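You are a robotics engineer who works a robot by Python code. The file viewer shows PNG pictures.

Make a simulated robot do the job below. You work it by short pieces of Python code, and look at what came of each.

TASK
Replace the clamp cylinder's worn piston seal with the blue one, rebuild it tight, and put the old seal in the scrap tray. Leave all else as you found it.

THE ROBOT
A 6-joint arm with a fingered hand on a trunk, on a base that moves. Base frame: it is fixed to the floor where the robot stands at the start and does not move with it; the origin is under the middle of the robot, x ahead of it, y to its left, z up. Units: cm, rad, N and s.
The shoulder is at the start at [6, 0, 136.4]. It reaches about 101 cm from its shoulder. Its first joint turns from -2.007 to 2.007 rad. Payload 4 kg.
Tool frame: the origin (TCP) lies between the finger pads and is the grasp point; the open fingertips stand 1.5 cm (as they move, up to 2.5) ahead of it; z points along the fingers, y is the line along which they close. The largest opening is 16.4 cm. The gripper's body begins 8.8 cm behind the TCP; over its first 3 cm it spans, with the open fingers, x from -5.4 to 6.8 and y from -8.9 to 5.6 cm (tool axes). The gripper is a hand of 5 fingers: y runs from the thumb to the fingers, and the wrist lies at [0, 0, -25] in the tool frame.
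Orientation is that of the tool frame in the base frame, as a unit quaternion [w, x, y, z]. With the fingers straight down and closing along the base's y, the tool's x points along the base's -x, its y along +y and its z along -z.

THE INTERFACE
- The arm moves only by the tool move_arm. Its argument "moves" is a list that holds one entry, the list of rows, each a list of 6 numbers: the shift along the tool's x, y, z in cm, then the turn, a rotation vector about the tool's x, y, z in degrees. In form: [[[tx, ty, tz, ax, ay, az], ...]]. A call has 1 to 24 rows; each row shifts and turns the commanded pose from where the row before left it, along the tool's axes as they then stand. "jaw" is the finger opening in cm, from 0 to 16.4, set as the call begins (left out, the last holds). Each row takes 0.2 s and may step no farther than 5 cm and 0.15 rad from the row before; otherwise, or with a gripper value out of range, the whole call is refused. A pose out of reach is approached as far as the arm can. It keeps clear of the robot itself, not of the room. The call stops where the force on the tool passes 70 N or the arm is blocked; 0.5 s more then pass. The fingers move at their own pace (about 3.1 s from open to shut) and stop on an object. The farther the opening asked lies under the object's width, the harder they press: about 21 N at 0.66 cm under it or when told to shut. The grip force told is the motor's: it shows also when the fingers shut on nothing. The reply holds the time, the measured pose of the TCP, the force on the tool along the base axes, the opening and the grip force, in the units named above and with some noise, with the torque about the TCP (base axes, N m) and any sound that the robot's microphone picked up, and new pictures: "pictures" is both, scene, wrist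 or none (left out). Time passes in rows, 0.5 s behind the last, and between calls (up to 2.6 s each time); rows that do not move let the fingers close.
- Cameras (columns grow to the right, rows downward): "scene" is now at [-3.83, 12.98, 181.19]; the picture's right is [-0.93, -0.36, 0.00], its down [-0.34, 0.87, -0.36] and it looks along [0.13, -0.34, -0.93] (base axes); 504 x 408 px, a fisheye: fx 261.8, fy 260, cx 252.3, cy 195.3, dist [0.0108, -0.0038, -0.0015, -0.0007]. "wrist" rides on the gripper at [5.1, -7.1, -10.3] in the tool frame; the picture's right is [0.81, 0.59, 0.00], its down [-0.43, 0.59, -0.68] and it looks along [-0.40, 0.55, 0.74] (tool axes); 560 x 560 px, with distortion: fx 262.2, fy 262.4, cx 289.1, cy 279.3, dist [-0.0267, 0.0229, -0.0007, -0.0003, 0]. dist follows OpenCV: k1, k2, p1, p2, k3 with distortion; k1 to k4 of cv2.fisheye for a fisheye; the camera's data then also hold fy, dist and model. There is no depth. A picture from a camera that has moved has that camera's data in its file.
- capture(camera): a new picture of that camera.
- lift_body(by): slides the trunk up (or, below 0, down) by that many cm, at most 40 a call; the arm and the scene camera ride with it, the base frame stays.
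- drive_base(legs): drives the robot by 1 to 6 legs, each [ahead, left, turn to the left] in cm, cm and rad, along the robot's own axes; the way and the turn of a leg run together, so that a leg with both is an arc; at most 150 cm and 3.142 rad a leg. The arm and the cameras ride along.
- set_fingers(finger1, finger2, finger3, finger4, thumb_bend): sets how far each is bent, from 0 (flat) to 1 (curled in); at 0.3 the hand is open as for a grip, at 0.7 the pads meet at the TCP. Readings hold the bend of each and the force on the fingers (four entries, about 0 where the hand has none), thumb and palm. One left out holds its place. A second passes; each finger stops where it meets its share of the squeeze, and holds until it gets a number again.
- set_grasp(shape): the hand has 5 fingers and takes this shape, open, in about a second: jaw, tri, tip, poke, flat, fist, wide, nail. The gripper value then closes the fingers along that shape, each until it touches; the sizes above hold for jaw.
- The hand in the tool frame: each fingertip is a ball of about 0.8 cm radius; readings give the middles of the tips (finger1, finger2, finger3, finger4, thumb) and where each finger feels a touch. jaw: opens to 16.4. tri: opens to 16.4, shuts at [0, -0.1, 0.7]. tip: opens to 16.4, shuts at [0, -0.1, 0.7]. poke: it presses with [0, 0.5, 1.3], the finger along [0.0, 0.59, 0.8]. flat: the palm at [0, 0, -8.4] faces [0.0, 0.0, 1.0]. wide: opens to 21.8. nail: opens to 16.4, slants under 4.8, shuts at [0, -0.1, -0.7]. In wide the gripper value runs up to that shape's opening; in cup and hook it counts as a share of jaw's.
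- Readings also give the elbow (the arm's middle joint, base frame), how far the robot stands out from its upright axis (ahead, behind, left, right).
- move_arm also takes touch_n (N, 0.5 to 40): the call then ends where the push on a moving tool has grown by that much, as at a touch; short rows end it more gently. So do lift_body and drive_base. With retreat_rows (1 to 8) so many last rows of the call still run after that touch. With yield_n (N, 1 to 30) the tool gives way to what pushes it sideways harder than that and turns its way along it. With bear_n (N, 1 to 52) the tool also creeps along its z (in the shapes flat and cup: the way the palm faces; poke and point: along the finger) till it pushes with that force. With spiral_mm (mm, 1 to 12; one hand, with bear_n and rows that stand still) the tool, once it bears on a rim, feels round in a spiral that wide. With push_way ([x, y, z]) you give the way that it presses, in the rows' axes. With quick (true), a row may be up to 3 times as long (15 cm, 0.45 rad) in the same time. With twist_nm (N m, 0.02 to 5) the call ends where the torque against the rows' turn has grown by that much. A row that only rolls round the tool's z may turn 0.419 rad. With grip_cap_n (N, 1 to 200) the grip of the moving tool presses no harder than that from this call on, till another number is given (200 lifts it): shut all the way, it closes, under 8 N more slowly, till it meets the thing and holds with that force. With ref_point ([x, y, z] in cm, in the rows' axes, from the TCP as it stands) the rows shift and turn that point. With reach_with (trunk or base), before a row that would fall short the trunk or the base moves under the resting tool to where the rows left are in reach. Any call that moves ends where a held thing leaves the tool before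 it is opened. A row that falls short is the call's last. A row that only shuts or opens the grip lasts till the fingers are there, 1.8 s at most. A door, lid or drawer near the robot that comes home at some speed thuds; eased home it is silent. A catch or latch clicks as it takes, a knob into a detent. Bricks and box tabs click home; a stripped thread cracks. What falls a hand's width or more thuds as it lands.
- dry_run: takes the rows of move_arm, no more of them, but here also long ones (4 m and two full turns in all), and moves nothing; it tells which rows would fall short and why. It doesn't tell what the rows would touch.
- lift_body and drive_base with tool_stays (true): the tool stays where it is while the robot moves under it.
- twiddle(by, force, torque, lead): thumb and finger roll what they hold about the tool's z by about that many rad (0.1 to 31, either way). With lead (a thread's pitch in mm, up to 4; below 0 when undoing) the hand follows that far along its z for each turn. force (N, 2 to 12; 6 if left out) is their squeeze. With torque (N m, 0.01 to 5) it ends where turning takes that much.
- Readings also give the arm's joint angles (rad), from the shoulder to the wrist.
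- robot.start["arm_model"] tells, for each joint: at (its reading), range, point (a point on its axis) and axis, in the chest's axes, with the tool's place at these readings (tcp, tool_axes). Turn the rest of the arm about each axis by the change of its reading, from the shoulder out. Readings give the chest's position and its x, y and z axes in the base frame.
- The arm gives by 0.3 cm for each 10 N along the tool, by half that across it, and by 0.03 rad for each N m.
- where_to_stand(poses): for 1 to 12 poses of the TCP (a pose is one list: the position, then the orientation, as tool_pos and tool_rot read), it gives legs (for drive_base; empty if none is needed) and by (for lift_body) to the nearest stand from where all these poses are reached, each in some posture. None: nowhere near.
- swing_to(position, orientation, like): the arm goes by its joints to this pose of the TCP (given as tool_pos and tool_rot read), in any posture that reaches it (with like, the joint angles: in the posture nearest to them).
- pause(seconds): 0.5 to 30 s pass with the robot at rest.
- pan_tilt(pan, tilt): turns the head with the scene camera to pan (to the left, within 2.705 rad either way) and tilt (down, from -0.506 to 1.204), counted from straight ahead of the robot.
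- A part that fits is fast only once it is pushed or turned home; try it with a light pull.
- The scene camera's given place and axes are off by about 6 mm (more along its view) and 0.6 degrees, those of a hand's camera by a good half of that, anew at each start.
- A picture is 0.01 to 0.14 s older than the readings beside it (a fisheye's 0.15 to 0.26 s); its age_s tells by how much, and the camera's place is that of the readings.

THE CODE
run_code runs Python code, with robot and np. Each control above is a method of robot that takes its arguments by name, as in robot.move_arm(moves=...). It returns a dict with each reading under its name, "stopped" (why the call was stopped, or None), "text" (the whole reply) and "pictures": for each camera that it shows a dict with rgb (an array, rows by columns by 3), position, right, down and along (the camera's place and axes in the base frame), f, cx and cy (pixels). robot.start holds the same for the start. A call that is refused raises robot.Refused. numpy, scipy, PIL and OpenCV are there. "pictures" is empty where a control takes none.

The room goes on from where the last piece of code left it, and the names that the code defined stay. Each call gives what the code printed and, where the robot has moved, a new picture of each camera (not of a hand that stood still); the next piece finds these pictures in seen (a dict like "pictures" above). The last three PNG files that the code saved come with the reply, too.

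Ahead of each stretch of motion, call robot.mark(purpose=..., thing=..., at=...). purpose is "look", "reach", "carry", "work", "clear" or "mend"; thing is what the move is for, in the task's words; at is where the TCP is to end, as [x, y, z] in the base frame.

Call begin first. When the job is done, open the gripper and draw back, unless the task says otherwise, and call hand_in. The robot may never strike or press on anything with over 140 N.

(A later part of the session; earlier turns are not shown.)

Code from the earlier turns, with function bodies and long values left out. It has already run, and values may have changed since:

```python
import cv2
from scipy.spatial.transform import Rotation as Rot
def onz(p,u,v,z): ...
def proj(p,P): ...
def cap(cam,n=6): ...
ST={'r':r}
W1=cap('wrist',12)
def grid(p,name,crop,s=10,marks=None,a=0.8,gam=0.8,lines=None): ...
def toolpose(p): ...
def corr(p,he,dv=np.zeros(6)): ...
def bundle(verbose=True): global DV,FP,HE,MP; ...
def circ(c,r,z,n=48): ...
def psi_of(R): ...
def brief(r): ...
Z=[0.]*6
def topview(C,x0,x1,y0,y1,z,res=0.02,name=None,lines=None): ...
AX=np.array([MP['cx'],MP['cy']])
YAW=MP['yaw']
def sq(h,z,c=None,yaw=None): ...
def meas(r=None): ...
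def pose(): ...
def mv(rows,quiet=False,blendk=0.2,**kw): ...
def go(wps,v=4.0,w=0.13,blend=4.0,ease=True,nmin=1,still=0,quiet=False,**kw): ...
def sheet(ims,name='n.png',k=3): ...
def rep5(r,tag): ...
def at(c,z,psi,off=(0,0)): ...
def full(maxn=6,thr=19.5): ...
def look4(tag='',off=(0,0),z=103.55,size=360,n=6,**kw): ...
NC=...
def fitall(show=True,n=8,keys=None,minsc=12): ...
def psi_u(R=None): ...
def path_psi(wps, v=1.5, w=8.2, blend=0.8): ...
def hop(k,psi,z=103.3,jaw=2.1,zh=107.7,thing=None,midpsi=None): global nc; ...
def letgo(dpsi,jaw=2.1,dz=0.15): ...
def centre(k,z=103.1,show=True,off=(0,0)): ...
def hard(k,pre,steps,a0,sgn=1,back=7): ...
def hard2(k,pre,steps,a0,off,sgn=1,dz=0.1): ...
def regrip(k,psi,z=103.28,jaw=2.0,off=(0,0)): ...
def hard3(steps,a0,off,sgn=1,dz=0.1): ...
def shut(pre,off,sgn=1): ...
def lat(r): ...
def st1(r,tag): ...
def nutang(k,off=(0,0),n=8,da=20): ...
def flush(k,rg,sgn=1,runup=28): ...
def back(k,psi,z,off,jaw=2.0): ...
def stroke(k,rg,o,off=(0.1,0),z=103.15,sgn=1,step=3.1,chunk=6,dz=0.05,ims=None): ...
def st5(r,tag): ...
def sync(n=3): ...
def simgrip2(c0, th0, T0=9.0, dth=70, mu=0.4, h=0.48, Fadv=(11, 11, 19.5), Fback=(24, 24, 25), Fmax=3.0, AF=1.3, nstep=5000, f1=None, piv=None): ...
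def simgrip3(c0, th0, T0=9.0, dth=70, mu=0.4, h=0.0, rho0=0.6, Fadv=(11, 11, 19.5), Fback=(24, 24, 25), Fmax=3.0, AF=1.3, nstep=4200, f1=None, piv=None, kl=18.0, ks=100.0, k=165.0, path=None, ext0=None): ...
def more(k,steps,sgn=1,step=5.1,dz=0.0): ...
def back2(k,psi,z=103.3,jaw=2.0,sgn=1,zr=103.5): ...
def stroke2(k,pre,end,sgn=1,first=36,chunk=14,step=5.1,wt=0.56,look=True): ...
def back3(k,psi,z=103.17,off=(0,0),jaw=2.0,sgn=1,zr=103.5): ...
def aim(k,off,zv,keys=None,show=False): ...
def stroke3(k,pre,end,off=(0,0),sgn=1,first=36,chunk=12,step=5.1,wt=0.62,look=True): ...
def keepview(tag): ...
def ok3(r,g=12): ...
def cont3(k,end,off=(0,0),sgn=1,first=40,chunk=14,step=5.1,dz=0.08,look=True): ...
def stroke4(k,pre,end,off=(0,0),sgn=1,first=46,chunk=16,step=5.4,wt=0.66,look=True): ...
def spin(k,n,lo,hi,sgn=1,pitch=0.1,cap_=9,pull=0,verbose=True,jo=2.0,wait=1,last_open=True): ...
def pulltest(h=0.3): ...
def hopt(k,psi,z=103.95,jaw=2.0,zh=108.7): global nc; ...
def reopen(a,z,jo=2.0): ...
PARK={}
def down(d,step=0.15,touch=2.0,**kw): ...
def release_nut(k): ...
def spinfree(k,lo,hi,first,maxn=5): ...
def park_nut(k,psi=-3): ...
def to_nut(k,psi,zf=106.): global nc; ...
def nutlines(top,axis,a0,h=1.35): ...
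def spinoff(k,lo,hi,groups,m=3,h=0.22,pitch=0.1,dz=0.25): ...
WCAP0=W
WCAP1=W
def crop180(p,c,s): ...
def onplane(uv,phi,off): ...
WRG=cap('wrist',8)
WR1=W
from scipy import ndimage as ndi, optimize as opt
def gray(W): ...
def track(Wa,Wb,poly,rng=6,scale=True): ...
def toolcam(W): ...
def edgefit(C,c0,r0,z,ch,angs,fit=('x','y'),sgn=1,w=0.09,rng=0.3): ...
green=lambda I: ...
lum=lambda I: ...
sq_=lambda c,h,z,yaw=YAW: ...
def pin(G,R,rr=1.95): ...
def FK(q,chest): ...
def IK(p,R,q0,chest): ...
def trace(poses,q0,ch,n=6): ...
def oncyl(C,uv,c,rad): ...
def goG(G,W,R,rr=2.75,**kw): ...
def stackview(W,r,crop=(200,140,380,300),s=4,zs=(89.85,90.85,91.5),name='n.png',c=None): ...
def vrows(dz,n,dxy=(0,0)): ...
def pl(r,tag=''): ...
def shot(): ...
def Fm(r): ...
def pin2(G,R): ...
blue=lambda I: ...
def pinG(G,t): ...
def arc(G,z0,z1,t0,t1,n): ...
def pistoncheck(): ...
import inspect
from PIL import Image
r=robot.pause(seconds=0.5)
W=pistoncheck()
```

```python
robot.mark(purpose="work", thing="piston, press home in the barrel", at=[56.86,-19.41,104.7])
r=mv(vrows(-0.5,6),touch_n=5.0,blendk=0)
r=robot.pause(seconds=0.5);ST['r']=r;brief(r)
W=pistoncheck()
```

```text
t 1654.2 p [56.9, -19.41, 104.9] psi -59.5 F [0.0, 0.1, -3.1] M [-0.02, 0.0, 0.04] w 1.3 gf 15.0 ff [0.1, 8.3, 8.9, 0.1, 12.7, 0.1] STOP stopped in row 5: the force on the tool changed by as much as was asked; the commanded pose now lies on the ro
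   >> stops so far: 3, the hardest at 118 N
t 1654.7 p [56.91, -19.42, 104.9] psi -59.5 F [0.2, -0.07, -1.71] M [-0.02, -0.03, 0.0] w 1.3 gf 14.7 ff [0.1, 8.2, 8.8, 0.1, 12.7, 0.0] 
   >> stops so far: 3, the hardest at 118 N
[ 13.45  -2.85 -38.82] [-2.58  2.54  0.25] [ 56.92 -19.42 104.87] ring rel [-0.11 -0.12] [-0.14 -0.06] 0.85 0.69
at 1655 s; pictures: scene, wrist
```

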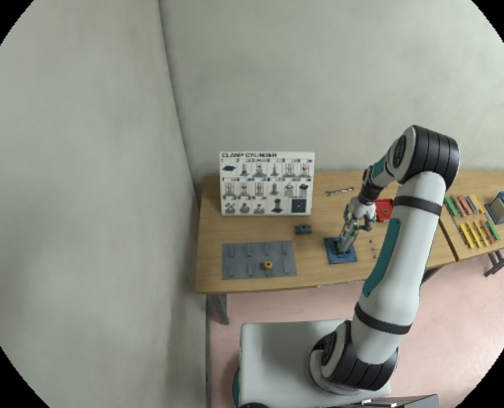

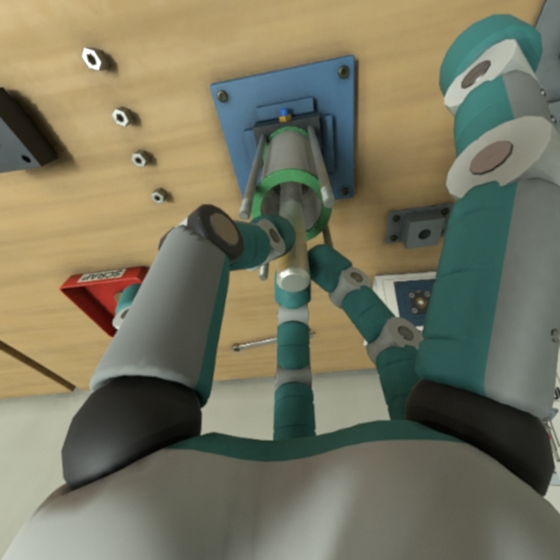

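```python
ims={k:v for k,v in globals().items() if isinstance(v,dict) and 'rgb' in v and 'position' in v}
for k,v in ims.items():
    if v['rgb'].shape[0]==560:
        try:
            p,R=toolpose(v);print(k,p.round(2),round(psi_of(R),1),end=' | ')
        except Exception as e: print(k,'?',end=' | ')
print()
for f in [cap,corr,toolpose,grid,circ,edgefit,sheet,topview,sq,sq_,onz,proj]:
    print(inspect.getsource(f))
```

```text
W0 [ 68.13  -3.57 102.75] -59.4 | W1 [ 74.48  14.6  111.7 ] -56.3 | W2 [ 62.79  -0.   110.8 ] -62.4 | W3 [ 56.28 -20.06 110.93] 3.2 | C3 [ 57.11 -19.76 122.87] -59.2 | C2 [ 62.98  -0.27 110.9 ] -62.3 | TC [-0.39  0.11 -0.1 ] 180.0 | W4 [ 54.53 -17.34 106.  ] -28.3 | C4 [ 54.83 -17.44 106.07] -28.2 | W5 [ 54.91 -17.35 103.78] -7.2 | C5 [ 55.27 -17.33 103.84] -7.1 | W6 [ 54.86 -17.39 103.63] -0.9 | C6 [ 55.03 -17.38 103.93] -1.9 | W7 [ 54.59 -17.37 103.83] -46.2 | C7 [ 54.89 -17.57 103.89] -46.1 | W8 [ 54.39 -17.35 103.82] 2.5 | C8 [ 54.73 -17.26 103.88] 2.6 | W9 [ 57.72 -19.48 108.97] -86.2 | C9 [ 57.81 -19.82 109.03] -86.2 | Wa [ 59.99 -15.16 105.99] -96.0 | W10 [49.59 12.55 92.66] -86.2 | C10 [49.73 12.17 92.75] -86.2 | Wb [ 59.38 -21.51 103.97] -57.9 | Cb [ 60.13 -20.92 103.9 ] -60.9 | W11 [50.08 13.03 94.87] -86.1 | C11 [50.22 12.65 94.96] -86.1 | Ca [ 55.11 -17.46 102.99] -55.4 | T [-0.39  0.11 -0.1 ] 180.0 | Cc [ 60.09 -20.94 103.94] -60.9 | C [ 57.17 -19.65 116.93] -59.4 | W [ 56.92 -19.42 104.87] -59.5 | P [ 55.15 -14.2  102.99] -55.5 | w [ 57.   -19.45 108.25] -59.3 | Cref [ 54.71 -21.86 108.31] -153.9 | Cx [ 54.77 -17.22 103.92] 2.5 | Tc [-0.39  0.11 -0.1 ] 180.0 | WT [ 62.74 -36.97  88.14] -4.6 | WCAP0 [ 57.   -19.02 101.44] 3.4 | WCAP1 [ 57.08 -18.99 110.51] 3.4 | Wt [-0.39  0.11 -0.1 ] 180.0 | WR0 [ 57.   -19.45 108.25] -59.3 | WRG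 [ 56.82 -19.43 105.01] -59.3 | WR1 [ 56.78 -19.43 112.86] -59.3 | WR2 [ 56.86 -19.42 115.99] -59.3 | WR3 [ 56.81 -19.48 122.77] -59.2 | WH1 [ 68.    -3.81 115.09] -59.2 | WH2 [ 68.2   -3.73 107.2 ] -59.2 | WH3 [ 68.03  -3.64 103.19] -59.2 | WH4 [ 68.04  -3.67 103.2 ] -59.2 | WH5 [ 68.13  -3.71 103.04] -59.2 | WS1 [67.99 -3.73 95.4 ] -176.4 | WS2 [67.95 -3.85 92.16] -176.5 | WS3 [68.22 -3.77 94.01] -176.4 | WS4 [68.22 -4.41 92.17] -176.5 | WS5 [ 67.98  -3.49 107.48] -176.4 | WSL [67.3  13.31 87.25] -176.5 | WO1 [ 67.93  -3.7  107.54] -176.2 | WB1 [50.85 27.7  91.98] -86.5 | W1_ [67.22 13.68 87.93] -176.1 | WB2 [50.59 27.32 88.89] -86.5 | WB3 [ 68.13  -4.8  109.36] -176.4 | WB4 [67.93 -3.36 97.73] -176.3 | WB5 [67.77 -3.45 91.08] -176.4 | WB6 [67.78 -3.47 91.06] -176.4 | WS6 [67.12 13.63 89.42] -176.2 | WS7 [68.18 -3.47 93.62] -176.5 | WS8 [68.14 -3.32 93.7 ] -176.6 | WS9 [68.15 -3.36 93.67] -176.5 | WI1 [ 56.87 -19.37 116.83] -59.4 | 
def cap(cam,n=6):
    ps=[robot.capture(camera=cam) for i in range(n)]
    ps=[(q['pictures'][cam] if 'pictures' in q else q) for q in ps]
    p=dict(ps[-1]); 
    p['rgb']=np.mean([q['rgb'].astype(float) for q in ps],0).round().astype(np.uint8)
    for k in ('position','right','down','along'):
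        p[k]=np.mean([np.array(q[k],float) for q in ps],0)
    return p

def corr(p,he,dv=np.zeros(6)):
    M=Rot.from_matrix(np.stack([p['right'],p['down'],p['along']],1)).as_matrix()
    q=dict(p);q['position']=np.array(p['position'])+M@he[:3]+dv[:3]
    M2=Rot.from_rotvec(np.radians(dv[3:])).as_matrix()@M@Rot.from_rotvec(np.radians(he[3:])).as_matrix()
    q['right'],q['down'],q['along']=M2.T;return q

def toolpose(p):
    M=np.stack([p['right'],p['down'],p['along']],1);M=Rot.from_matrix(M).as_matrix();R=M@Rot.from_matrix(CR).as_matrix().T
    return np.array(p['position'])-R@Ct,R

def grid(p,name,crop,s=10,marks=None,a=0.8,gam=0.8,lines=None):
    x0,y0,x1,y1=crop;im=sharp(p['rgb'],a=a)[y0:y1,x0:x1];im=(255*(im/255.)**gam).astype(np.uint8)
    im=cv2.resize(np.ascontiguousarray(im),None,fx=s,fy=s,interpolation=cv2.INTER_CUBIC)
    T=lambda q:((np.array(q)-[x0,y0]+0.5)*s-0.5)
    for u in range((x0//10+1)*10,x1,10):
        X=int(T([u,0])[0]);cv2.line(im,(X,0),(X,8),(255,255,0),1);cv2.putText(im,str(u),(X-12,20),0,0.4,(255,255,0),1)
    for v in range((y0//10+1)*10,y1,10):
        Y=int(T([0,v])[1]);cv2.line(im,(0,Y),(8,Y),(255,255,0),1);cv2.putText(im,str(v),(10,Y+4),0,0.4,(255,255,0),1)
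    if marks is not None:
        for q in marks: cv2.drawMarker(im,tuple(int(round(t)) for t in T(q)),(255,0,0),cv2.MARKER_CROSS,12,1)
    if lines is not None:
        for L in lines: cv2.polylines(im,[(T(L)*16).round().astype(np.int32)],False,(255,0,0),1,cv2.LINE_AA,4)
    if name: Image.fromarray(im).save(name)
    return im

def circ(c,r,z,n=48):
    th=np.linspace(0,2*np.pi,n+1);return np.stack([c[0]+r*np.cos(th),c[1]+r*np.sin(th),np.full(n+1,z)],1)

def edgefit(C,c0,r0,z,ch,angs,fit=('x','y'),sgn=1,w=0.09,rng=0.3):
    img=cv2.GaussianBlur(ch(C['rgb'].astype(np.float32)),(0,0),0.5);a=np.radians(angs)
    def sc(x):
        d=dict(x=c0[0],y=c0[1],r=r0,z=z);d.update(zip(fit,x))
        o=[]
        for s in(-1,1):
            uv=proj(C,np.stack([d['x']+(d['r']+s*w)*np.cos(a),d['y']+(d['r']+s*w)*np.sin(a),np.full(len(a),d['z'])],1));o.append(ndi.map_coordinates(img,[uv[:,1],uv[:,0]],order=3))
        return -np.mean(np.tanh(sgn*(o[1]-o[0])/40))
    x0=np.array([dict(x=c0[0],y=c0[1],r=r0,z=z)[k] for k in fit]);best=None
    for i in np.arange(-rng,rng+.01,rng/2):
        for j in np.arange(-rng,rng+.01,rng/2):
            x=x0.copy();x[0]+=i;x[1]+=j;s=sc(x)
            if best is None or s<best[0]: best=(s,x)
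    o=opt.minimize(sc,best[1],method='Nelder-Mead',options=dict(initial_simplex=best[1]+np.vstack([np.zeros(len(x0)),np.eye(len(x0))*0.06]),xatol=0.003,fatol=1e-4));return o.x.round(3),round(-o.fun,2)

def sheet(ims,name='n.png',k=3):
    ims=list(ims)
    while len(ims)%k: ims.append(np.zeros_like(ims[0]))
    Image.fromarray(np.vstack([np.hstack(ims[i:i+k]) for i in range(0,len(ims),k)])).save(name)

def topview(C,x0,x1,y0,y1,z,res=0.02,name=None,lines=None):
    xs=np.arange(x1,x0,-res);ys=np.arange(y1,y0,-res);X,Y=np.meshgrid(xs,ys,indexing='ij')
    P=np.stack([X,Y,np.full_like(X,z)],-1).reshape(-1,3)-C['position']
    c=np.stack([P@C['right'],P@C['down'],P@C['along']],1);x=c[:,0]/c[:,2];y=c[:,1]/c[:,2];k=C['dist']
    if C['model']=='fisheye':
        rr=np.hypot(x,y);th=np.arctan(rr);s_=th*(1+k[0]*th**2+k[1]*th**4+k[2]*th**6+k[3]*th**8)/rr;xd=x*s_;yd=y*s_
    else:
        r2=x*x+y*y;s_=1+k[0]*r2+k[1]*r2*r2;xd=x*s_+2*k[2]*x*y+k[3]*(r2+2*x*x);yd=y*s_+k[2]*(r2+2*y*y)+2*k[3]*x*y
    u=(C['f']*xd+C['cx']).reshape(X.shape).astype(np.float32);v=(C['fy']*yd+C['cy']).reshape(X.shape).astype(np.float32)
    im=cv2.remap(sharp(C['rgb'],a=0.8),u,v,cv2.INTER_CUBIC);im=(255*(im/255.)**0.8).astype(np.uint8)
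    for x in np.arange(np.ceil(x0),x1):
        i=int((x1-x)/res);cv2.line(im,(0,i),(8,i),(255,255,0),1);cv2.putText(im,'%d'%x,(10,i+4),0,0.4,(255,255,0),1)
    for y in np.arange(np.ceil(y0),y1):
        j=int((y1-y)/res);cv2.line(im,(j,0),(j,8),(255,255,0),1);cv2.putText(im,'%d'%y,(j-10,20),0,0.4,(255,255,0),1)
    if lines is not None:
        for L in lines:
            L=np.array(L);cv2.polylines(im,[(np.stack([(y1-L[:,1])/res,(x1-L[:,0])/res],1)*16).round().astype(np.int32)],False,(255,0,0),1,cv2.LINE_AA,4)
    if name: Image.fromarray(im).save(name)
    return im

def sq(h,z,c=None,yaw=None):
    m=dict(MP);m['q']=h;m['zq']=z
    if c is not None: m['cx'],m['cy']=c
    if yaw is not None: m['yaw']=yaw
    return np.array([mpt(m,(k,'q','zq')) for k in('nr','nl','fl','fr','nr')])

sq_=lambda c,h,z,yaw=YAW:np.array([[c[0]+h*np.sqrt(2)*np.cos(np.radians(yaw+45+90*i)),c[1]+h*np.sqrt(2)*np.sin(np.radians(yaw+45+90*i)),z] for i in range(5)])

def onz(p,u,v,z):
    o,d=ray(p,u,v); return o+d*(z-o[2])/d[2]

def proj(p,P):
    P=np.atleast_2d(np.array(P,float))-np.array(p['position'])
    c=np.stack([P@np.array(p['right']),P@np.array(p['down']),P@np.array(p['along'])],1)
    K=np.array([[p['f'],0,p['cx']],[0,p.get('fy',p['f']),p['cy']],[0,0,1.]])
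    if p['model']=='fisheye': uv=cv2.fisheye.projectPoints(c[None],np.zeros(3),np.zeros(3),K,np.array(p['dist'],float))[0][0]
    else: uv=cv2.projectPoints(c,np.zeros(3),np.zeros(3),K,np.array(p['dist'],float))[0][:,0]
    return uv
at 1655 s; pictures: none, as the robot has not moved
```

```python
W=cap('wrist',12)
sheet([grid(WRG,None,(230,110,350,310),4),grid(W,None,(230,110,350,310),4)],'a.png',2)
```

```text
at 1655 s; pictures: a.png
```

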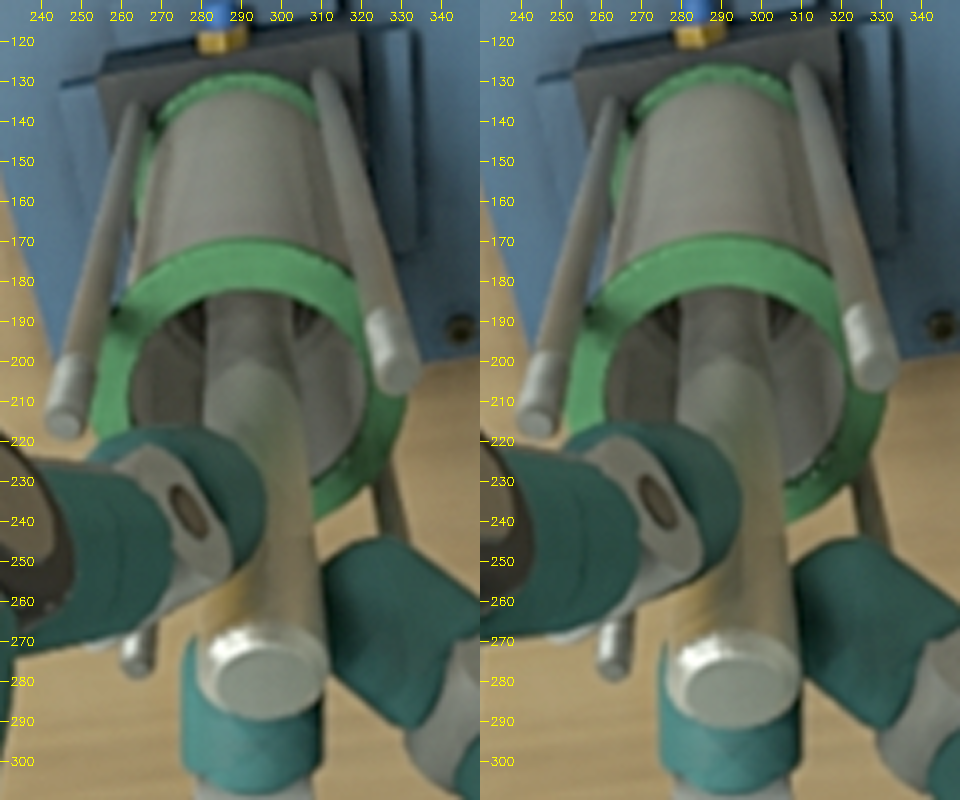

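```python
robot.mark(purpose="clear", thing="piston rod", at=[56.9,-19.42,109.0])
r=mv([Z,Z,Z]+vrows(1.2,2)+vrows(2.6,2),jaw=3.2,blendk=0)
WRD=cap('wrist',8)
robot.mark(purpose="reach", thing="front cap", at=[52.91,-47.04,87.5])
r=go(path_psi([(56.9,-20.0,110.0,-57),(55.0,-33.0,110.0,-28),(52.91,-47.04,100.0,3.4),(52.91,-47.04,91.5,3.4)]),v=3.6,w=0.13,blend=4,jaw=9.0,still=1)
W=cap('wrist',8);C=corr(W,HE)
Wp=PARK['cap']['W'];Cp=corr(Wp,HE);print(toolpose(Wp)[0],toolpose(W)[0])
c=(52.91,-47.4)
sheet([grid(Cp,None,(170,130,420,380),3,lines=[proj(Cp,sq_(c,3.0,88.2))]),grid(C,None,(170,90,420,340),3,lines=[proj(C,sq_(c,3.0,88.2))])],'a.png',2)
```

```text
t 1657.6 p [56.92, -19.41, 108.84] psi -59.5 F [-0.7, 0.2, 0.1] M [0.02, 0.01, 0.02] w 3.18 gf 0.1 ff [0.1, 0.0, 0.0, 0.0, 0.0, 0.0] 
   >> stops so far: 3, the hardest at 118 N
t 1661.4 p [53.07, -46.99, 91.68] psi 3.6 F [-0.3, 0.2, 0.1] M [-0.01, -0.02, 0.02] w 8.92 gf 0.0 ff [0.0, 0.0, 0.1, 0.1, 0.0, 0.1] 
   >> stops so far: 3, the hardest at 118 N
[ 52.84126773 -47.03748508  89.46640473] [ 53.03038703 -46.94704221  91.40718299]
at 1661 s; pictures: scene, wrist, a.png
```

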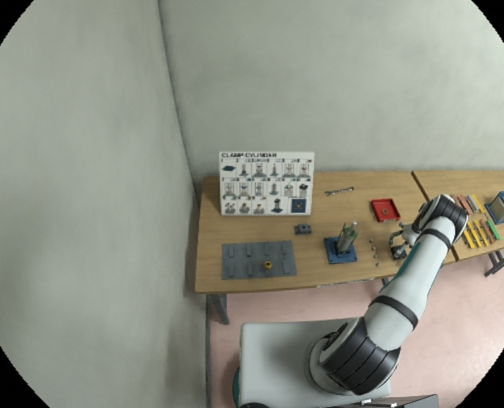

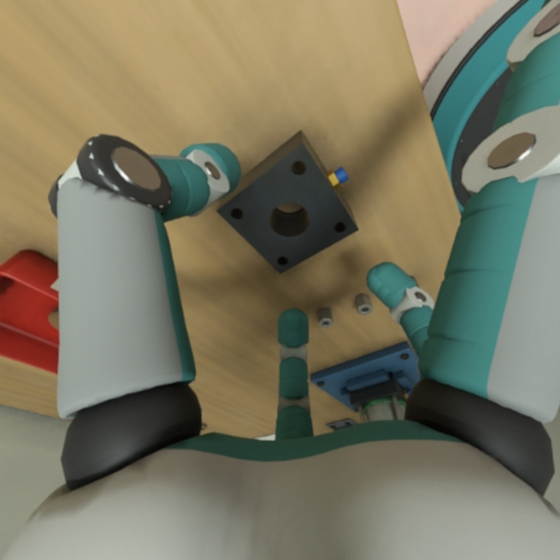

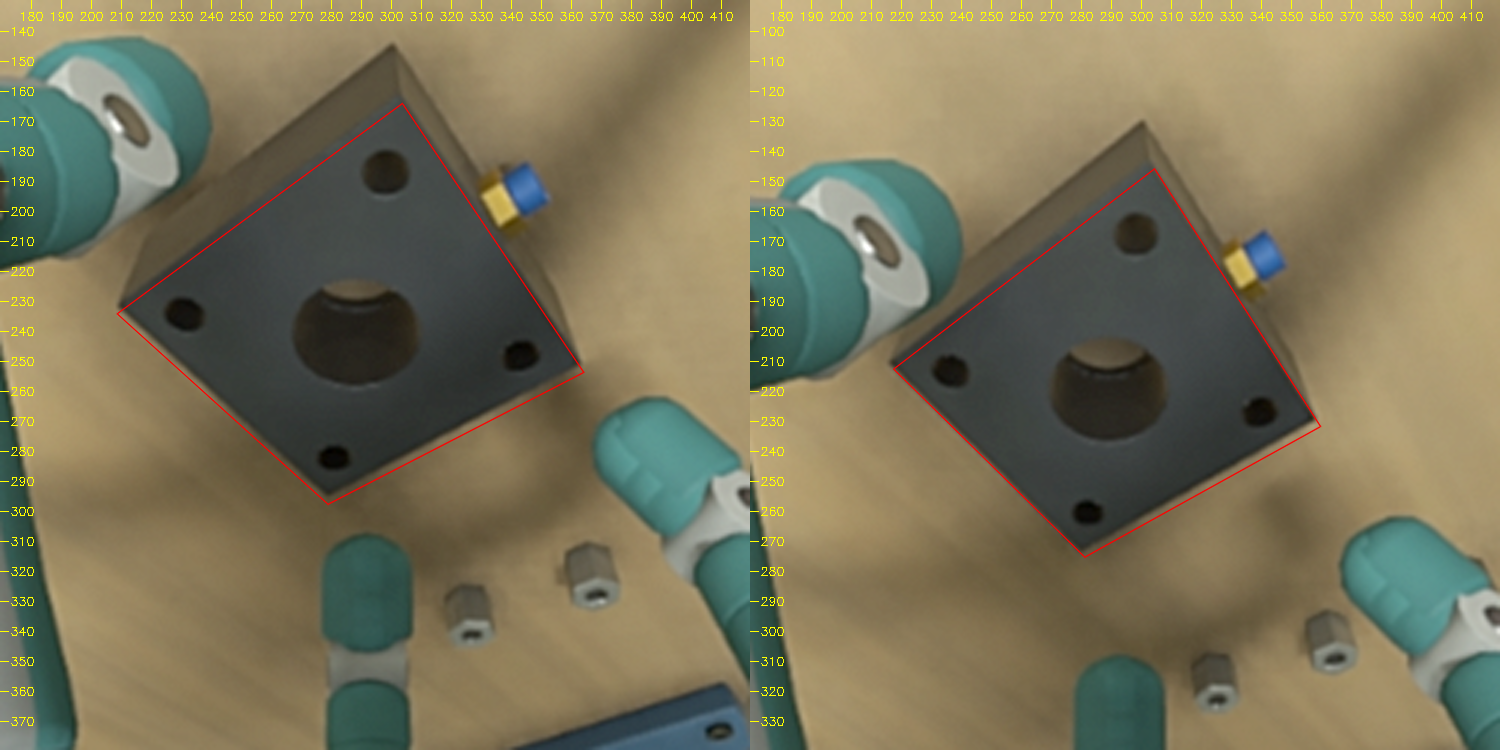

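```python
C1_=corr(W1,HE)
im=topview(C1_,74,97,-10,26,85.2,res=0.025,name='a.png');print(im.shape)
import glob;print(sorted(glob.glob('*.png')))
```

```text
(920, 1440, 3)
['a.png', 'b.png', 'c.png', 'card.png', 'n.png', 'n2.png', 'nuts.png', 's.png', 'w.png', 'w1.png', 'wr.png']
at 1661 s; pictures: a.png
```

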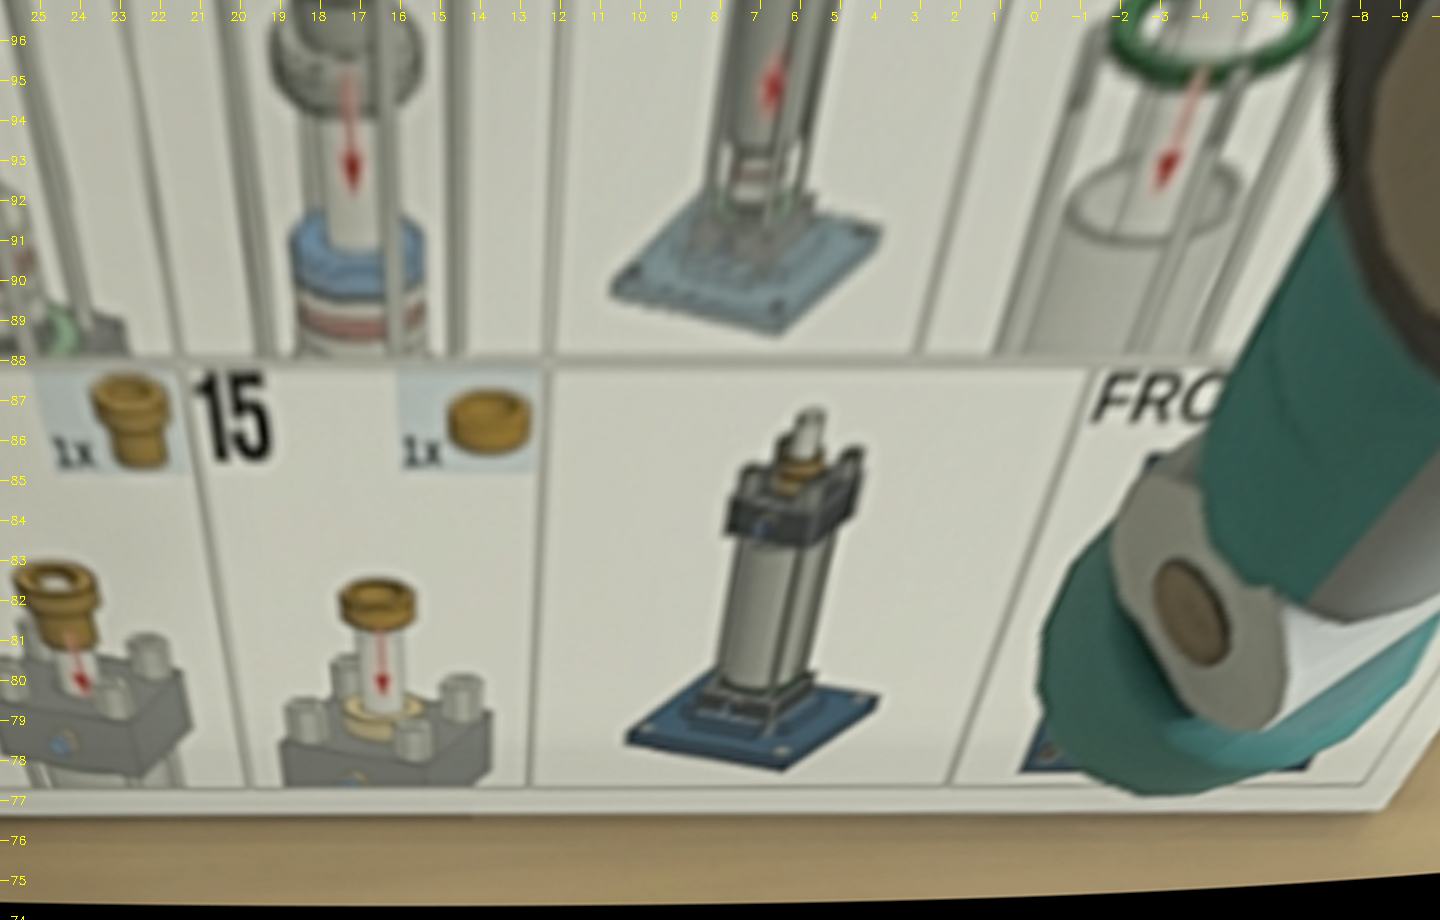

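View card.png

```text
The path card.png is not an absolute path, it should start with `/`. Maybe you meant /card.png?
```

```python
im=Image.open('card.png');print(im.size)
im.thumbnail((1450,1450));im.save('a.png')
```

```text
(1320, 690)
at 1661 s; pictures: a.png
```

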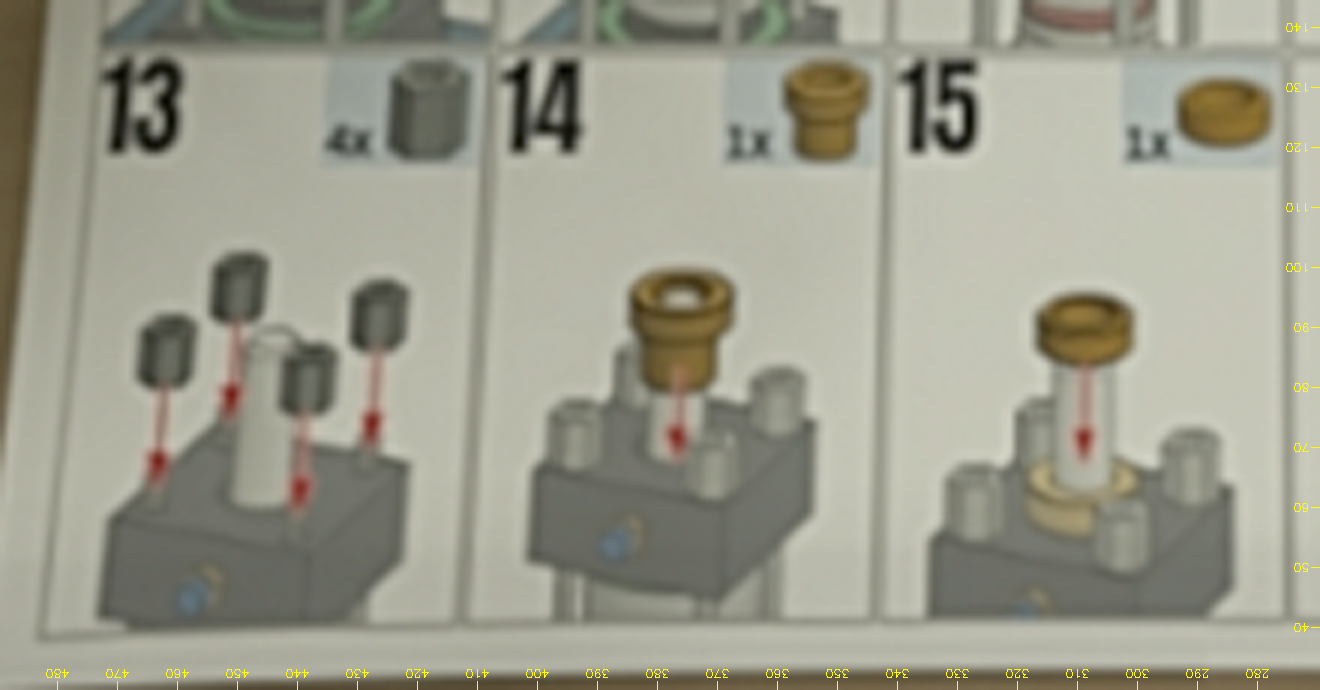

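```python
r=go([at((52.88,-47.08),87.5,3.4)],v=1.6,quiet=True)
r=mv([Z]*6,jaw=0.0,grip_cap_n=15,blendk=0)
W=cap('wrist',8);Wg=PARK['cap']['Wg']
print(toolpose(Wg)[0],toolpose(W)[0],toolpose(WCAP1)[0])
sheet([grid(x,None,(170,130,420,380),2) for x in (WCAP1,Wg,W)],'a.png',3)
```

```text
t 1665.6 p [53.03, -47.02, 87.26] psi 3.6 F [-0.09, -0.01, -0.02] M [0.02, 0.01, -0.03] w 6.2 gf 15.1 ff [0.0, 8.5, 7.4, 0.0, 15.8, 0.0] 
   >> stops so far: 3, the hardest at 118 N
[ 53.02161471 -46.98098161  87.51663567] [ 52.94505041 -46.98446437  87.19996064] [ 57.07813683 -18.98612238 110.51134495]
at 1666 s; pictures: scene, wrist, a.png
```

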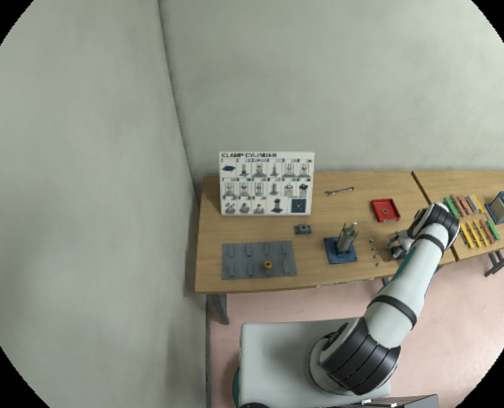

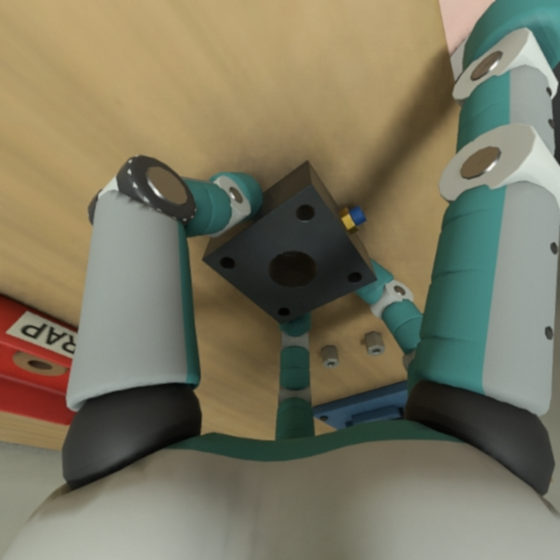

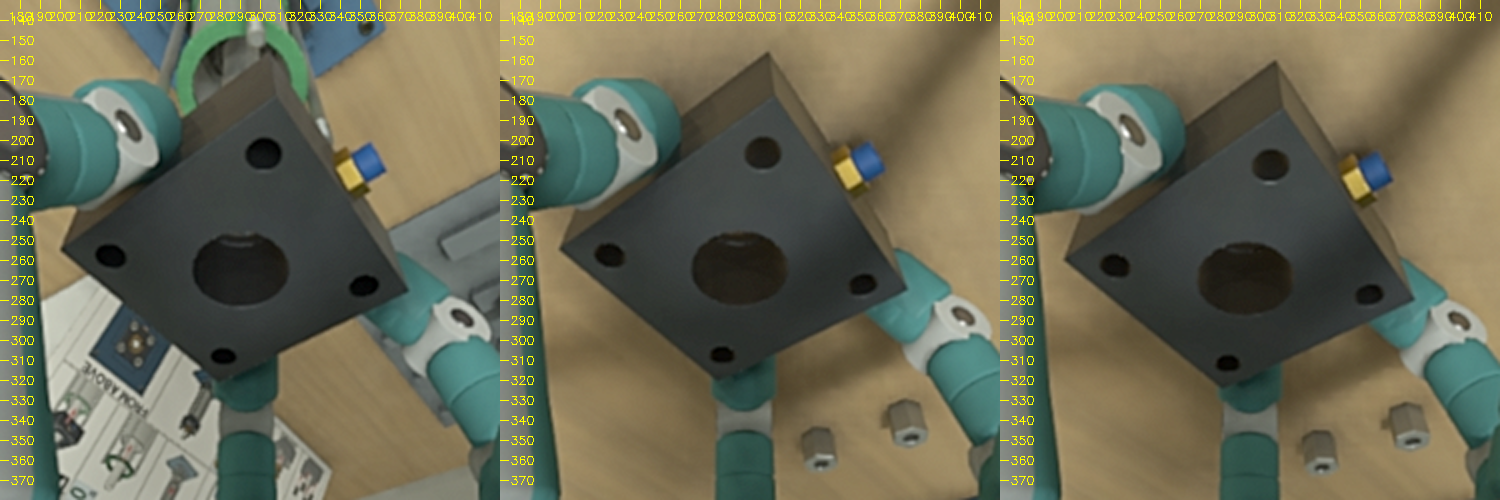

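```python
robot.mark(purpose="carry", thing="front cap", at=[56.95,-19.1,101.15])
r=go(path_psi([(52.9,-47.05,91,3.4),(53.5,-44.5,104,3.4),(55.6,-31.0,111.5,3.4),(56.93,-19.15,111.5,3.4),(56.93,-19.15,110.2,3.4)]),v=3.0,w=0.13,blend=4,still=2)
W=cap('wrist',10);WCAP2=W
print(toolpose(W)[0])
sheet([grid(x,None,(190,100,400,340),3) for x in (WCAP1,W)],'a.png',2)
```

```text
t 1670.1 p [57.11, -18.94, 110.1] psi 3.6 F [0.11, -0.08, -2.19] M [0.02, -0.01, 0.01] w 6.22 gf 14.8 ff [0.0, 9.3, 8.3, 0.0, 17.7, 0.1] 
   >> stops so far: 3, the hardest at 118 N
[ 57.10121314 -18.9775723  110.05350584]
at 1670 s; pictures: scene, wrist, a.png
```

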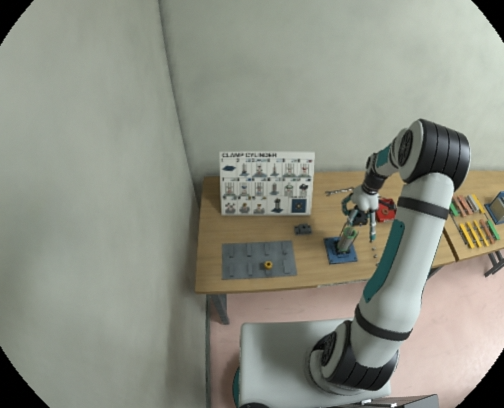

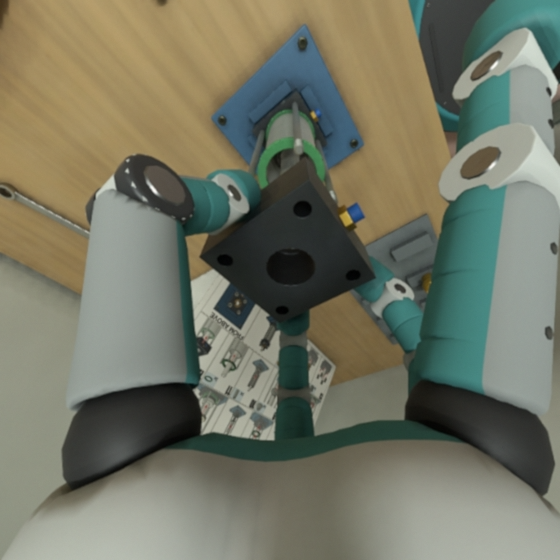

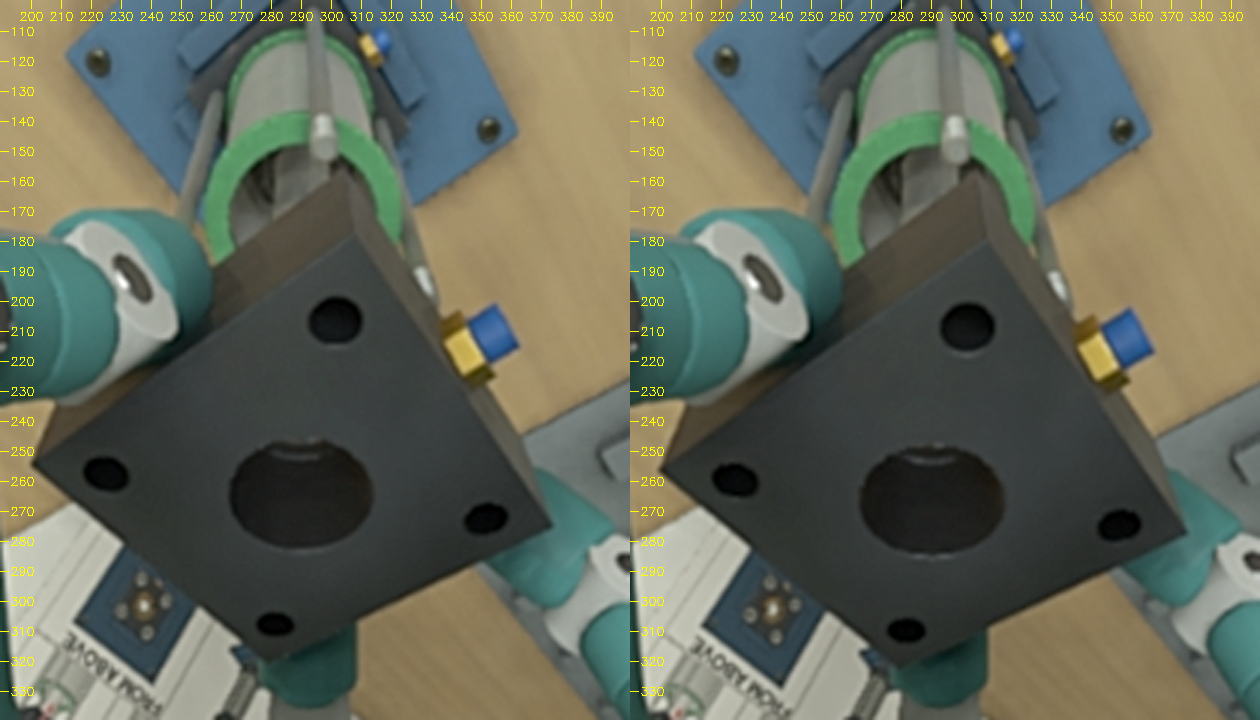

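```python
def capfit(W,show=False):
    C=corr(W,HE);pc,Rc=toolpose(W)
    img=cv2.GaussianBlur(lum(C['rgb'].astype(np.float32)),(0,0),0.6)
    a=np.radians(np.arange(0,360,12));w=0.07;h=2.14
    def pts(x,s):
        R=Rot.from_euler('zxy',[x[3],x[4] if len(x)>4 else 0,x[5] if len(x)>5 else 0],degrees=True).as_matrix();o=[]
        for (u,v,r) in[(h,h,.37),(-h,h,.37),(-h,-h,.37),(h,-h,.37),(0,0,1.1)]:
            o.append(np.stack([u+(r+s*w)*np.cos(a),v+(r+s*w)*np.sin(a),0*a],1))
        return np.vstack(o)@R.T+x[:3]
    def sc(x):
        o=[]
        for s in(-1,1):
            uv=proj(C,pts(x,s));o.append(ndi.map_coordinates(img,[uv[:,1],uv[:,0]],order=3))
        return -np.mean(np.tanh((o[1]-o[0])/15))
    best=None
    for dz in(0.6,0.8,1.0):
      for dx in(-.15,0,.15):
        for dy in(-.6,-.4,-.2):
            x=np.array([pc[0]+dx,pc[1]+dy,pc[2]+dz,YAW]);s=sc(x)
            if best is None or s<best[0]: best=(s,x)
    x=best[1]
    for it in range(2):
        o=opt.minimize(sc,x,method='Nelder-Mead',options=dict(initial_simplex=x+np.vstack([np.zeros(4),np.diag([.08,.08,.1,1.])]),xatol=0.002,fatol=1e-5));x=o.x
    x6=np.r_[x,0,0]
    o6=opt.minimize(sc,x6,method='Nelder-Mead',options=dict(initial_simplex=x6+np.vstack([np.zeros(6),np.diag([.05,.05,.05,.5,1,1])]),xatol=0.002,fatol=1e-5,maxiter=3000))
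    print('tcp',pc.round(2),'cap',x.round(2),'rel',(x[:3]-pc).round(2),round(-o.fun,2),'6dof',o6.x.round(2),round(-o6.fun,2))
    return x,C
for Wx in(WCAP0,WCAP1,W):
    x,C=capfit(Wx)
    if Wx is not WCAP0:
        a,s=edgefit(C,AX,2.0,99.66,green,np.r_[160:300:3]);b,s2=edgefit(C,AX,2.66,99.55,green,np.r_[160:300:3],sgn=-1)
        print('   ring',a,s,b,s2,'ring-cap',(a-x[:2]).round(2),(b-x[:2]).round(2))
        c,s=edgefit(C,NC['nr'],0.3,103.4,lum,np.r_[-30:120:10],sgn=-1,w=0.07);print('   stud nr',c,s,(c-x[:2]).round(2))
```

```text
tcp [ 57.   -19.02 101.44] cap [ 56.42 -19.35 102.26   3.32] rel [-0.58 -0.32  0.82] 0.22 6dof [ 56.39 -19.43 102.53   2.44  -5.25  -5.36] 0.26
tcp [ 57.08 -18.99 110.51] cap [ 56.94 -19.59 111.41   3.63] rel [-0.14 -0.6   0.9 ] 0.89 6dof [ 56.95 -19.57 111.38   3.63   0.4   -0.29] 0.89
   ring [ 56.941 -19.341] 0.79 [ 56.913 -19.401] 0.84 ring-cap [0.   0.25] [-0.03  0.19]
   stud nr [ 54.94  -21.688] 0.73 [-2.  -2.1]
tcp [ 57.1  -18.98 110.05] cap [ 56.95 -19.57 111.1    3.79] rel [-0.16 -0.59  1.05] 0.89 6dof [ 56.96 -19.55 111.08   3.85   0.35  -0.13] 0.89
   ring [ 56.93  -19.409] 0.79 [ 56.903 -19.473] 0.84 ring-cap [-0.02  0.16] [-0.04  0.1 ]
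   stud nr [ 54.918 -21.744] 0.74 [-2.03 -2.18]
at 1670 s; pictures: none, as the robot has not moved
```

```python
r=mv(vrows(-1.2,3,(-0.03,0.10))+vrows(-3.3,8),touch_n=2.0,blendk=0)
W=cap('wrist',10);x,C=capfit(W)
a,s=edgefit(C,AX,2.66,99.55,green,np.r_[170:290:3],sgn=-1);print(a,s,(a-x[:2]).round(2))
grid(C,'a.png',(190,100,400,340),4,lines=[proj(C,circ(NC['nr'],0.3,103.45))]);
```

```text
t 1672.7 p [56.99, -18.95, 105.65] psi 3.6 F [0.1, 0.5, -2.2] M [0.0, 0.02, 0.03] w 6.22 gf 15.0 ff [0.0, 9.3, 8.8, 0.1, 18.2, 0.0] 
   >> stops so far: 3, the hardest at 118 N
tcp [ 57.03 -19.07 105.58] cap [ 56.87 -19.71 106.64   3.62] rel [-0.16 -0.65  1.07] 0.77 6dof [ 56.89 -19.69 106.6    3.81   0.68  -0.05] 0.78
[ 56.921 -19.55 ] 0.69 [0.05 0.16]
at 1673 s; pictures: scene, wrist, a.png
```

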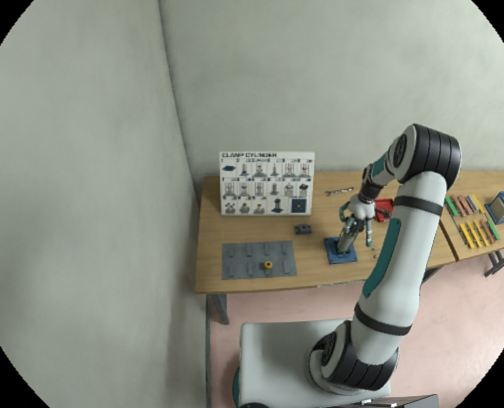

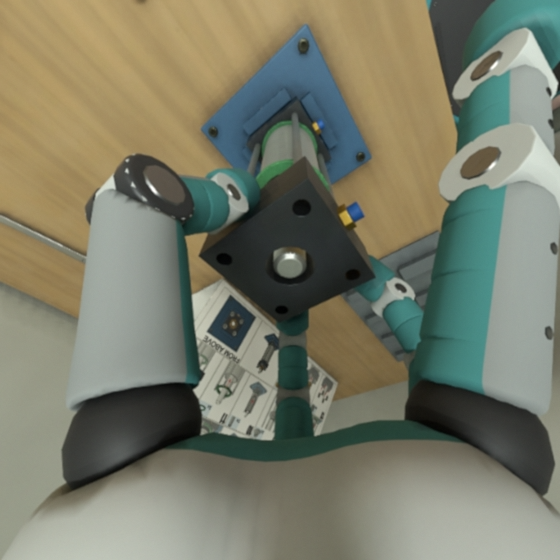

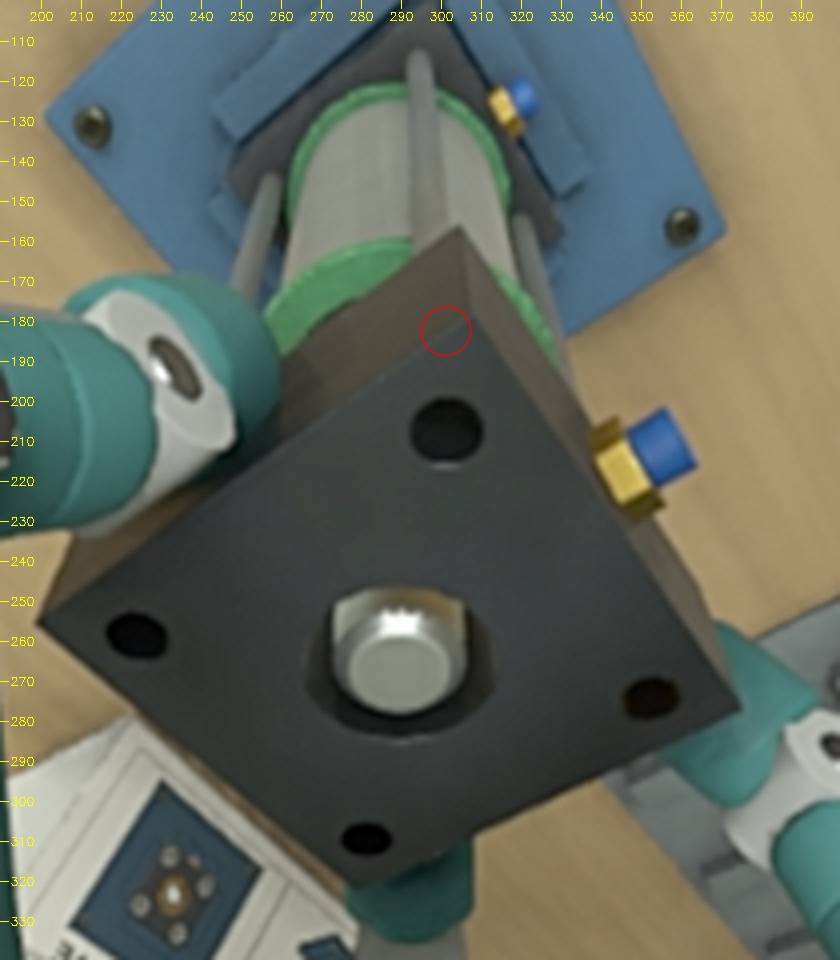

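```python
b,s=edgefit(C,a,0.8,106.2,lum,np.r_[-30:150:6],sgn=-1,w=0.06);print('rod',b,s,(b-x[:2]).round(2))
r=mv(vrows(-0.3,2,(0.05,0.14))+vrows(-1.1,8),touch_n=2.0,blendk=0)
W=cap('wrist',10);x,C=capfit(W)
a,s=edgefit(C,AX,2.66,99.55,green,np.r_[170:290:3],sgn=-1);print(a,s,(a-x[:2]).round(2))
```

```text
rod [ 57.006 -19.513] 0.82 [0.14 0.2 ]
t 1675.2 p [56.96, -18.87, 104.18] psi 3.6 F [1.4, 0.2, -2.0] M [0.0, 0.02, -0.03] w 6.24 gf 14.9 ff [0.0, 9.4, 8.9, 0.0, 18.3, 0.0] 
   >> stops so far: 3, the hardest at 118 N
tcp [ 57.1  -18.92 104.17] cap [ 56.94 -19.58 105.24   3.41] rel [-0.16 -0.66  1.07] 0.65 6dof [ 56.96 -19.55 105.19   3.44   0.75  -0.4 ] 0.66
[ 56.923 -19.507] 0.44 [-0.02  0.07]
at 1675 s; pictures: scene, wrist
```

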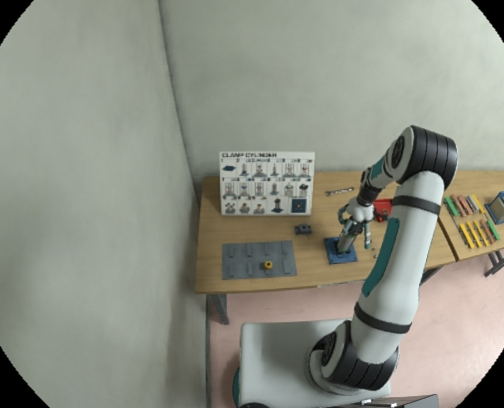

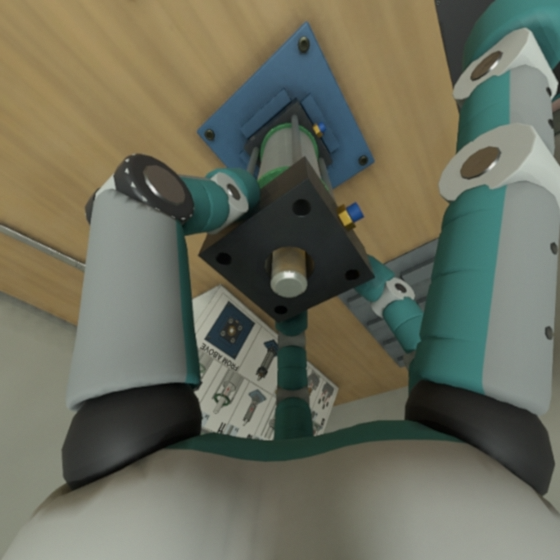

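```python
r=mv(vrows(-2.2,7)+vrows(-1.2,9),touch_n=4.0,blendk=0)
r=robot.pause(seconds=0.5);ST['r']=r;brief(r)
W=cap('wrist',10)
sheet([grid(x,None,(190,100,400,340),3) for x in (WCAP0,W)],'a.png',2);print(toolpose(W)[0])
```

```text
t 1678.8 p [57.0, -18.94, 101.3] psi 3.6 F [-0.2, -0.1, -1.2] M [-0.04, 0.03, -0.02] w 6.21 gf 15.4 ff [0.2, 9.6, 8.5, 0.0, 18.1, 0.0] STOP stopped in row 15: the force on the tool changed by as much as was asked; the commanded pose now lies on the r
   >> stops so far: 3, the hardest at 118 N
t 1679.3 p [57.01, -18.94, 101.3] psi 3.6 F [0.33, -0.14, -0.95] M [-0.03, 0.01, 0.01] w 6.19 gf 14.8 ff [0.0, 9.6, 8.6, 0.0, 18.1, 0.0] 
   >> stops so far: 3, the hardest at 118 N
[ 56.97785825 -18.84512366 101.35295805]
at 1679 s; pictures: scene, wrist, a.png
```

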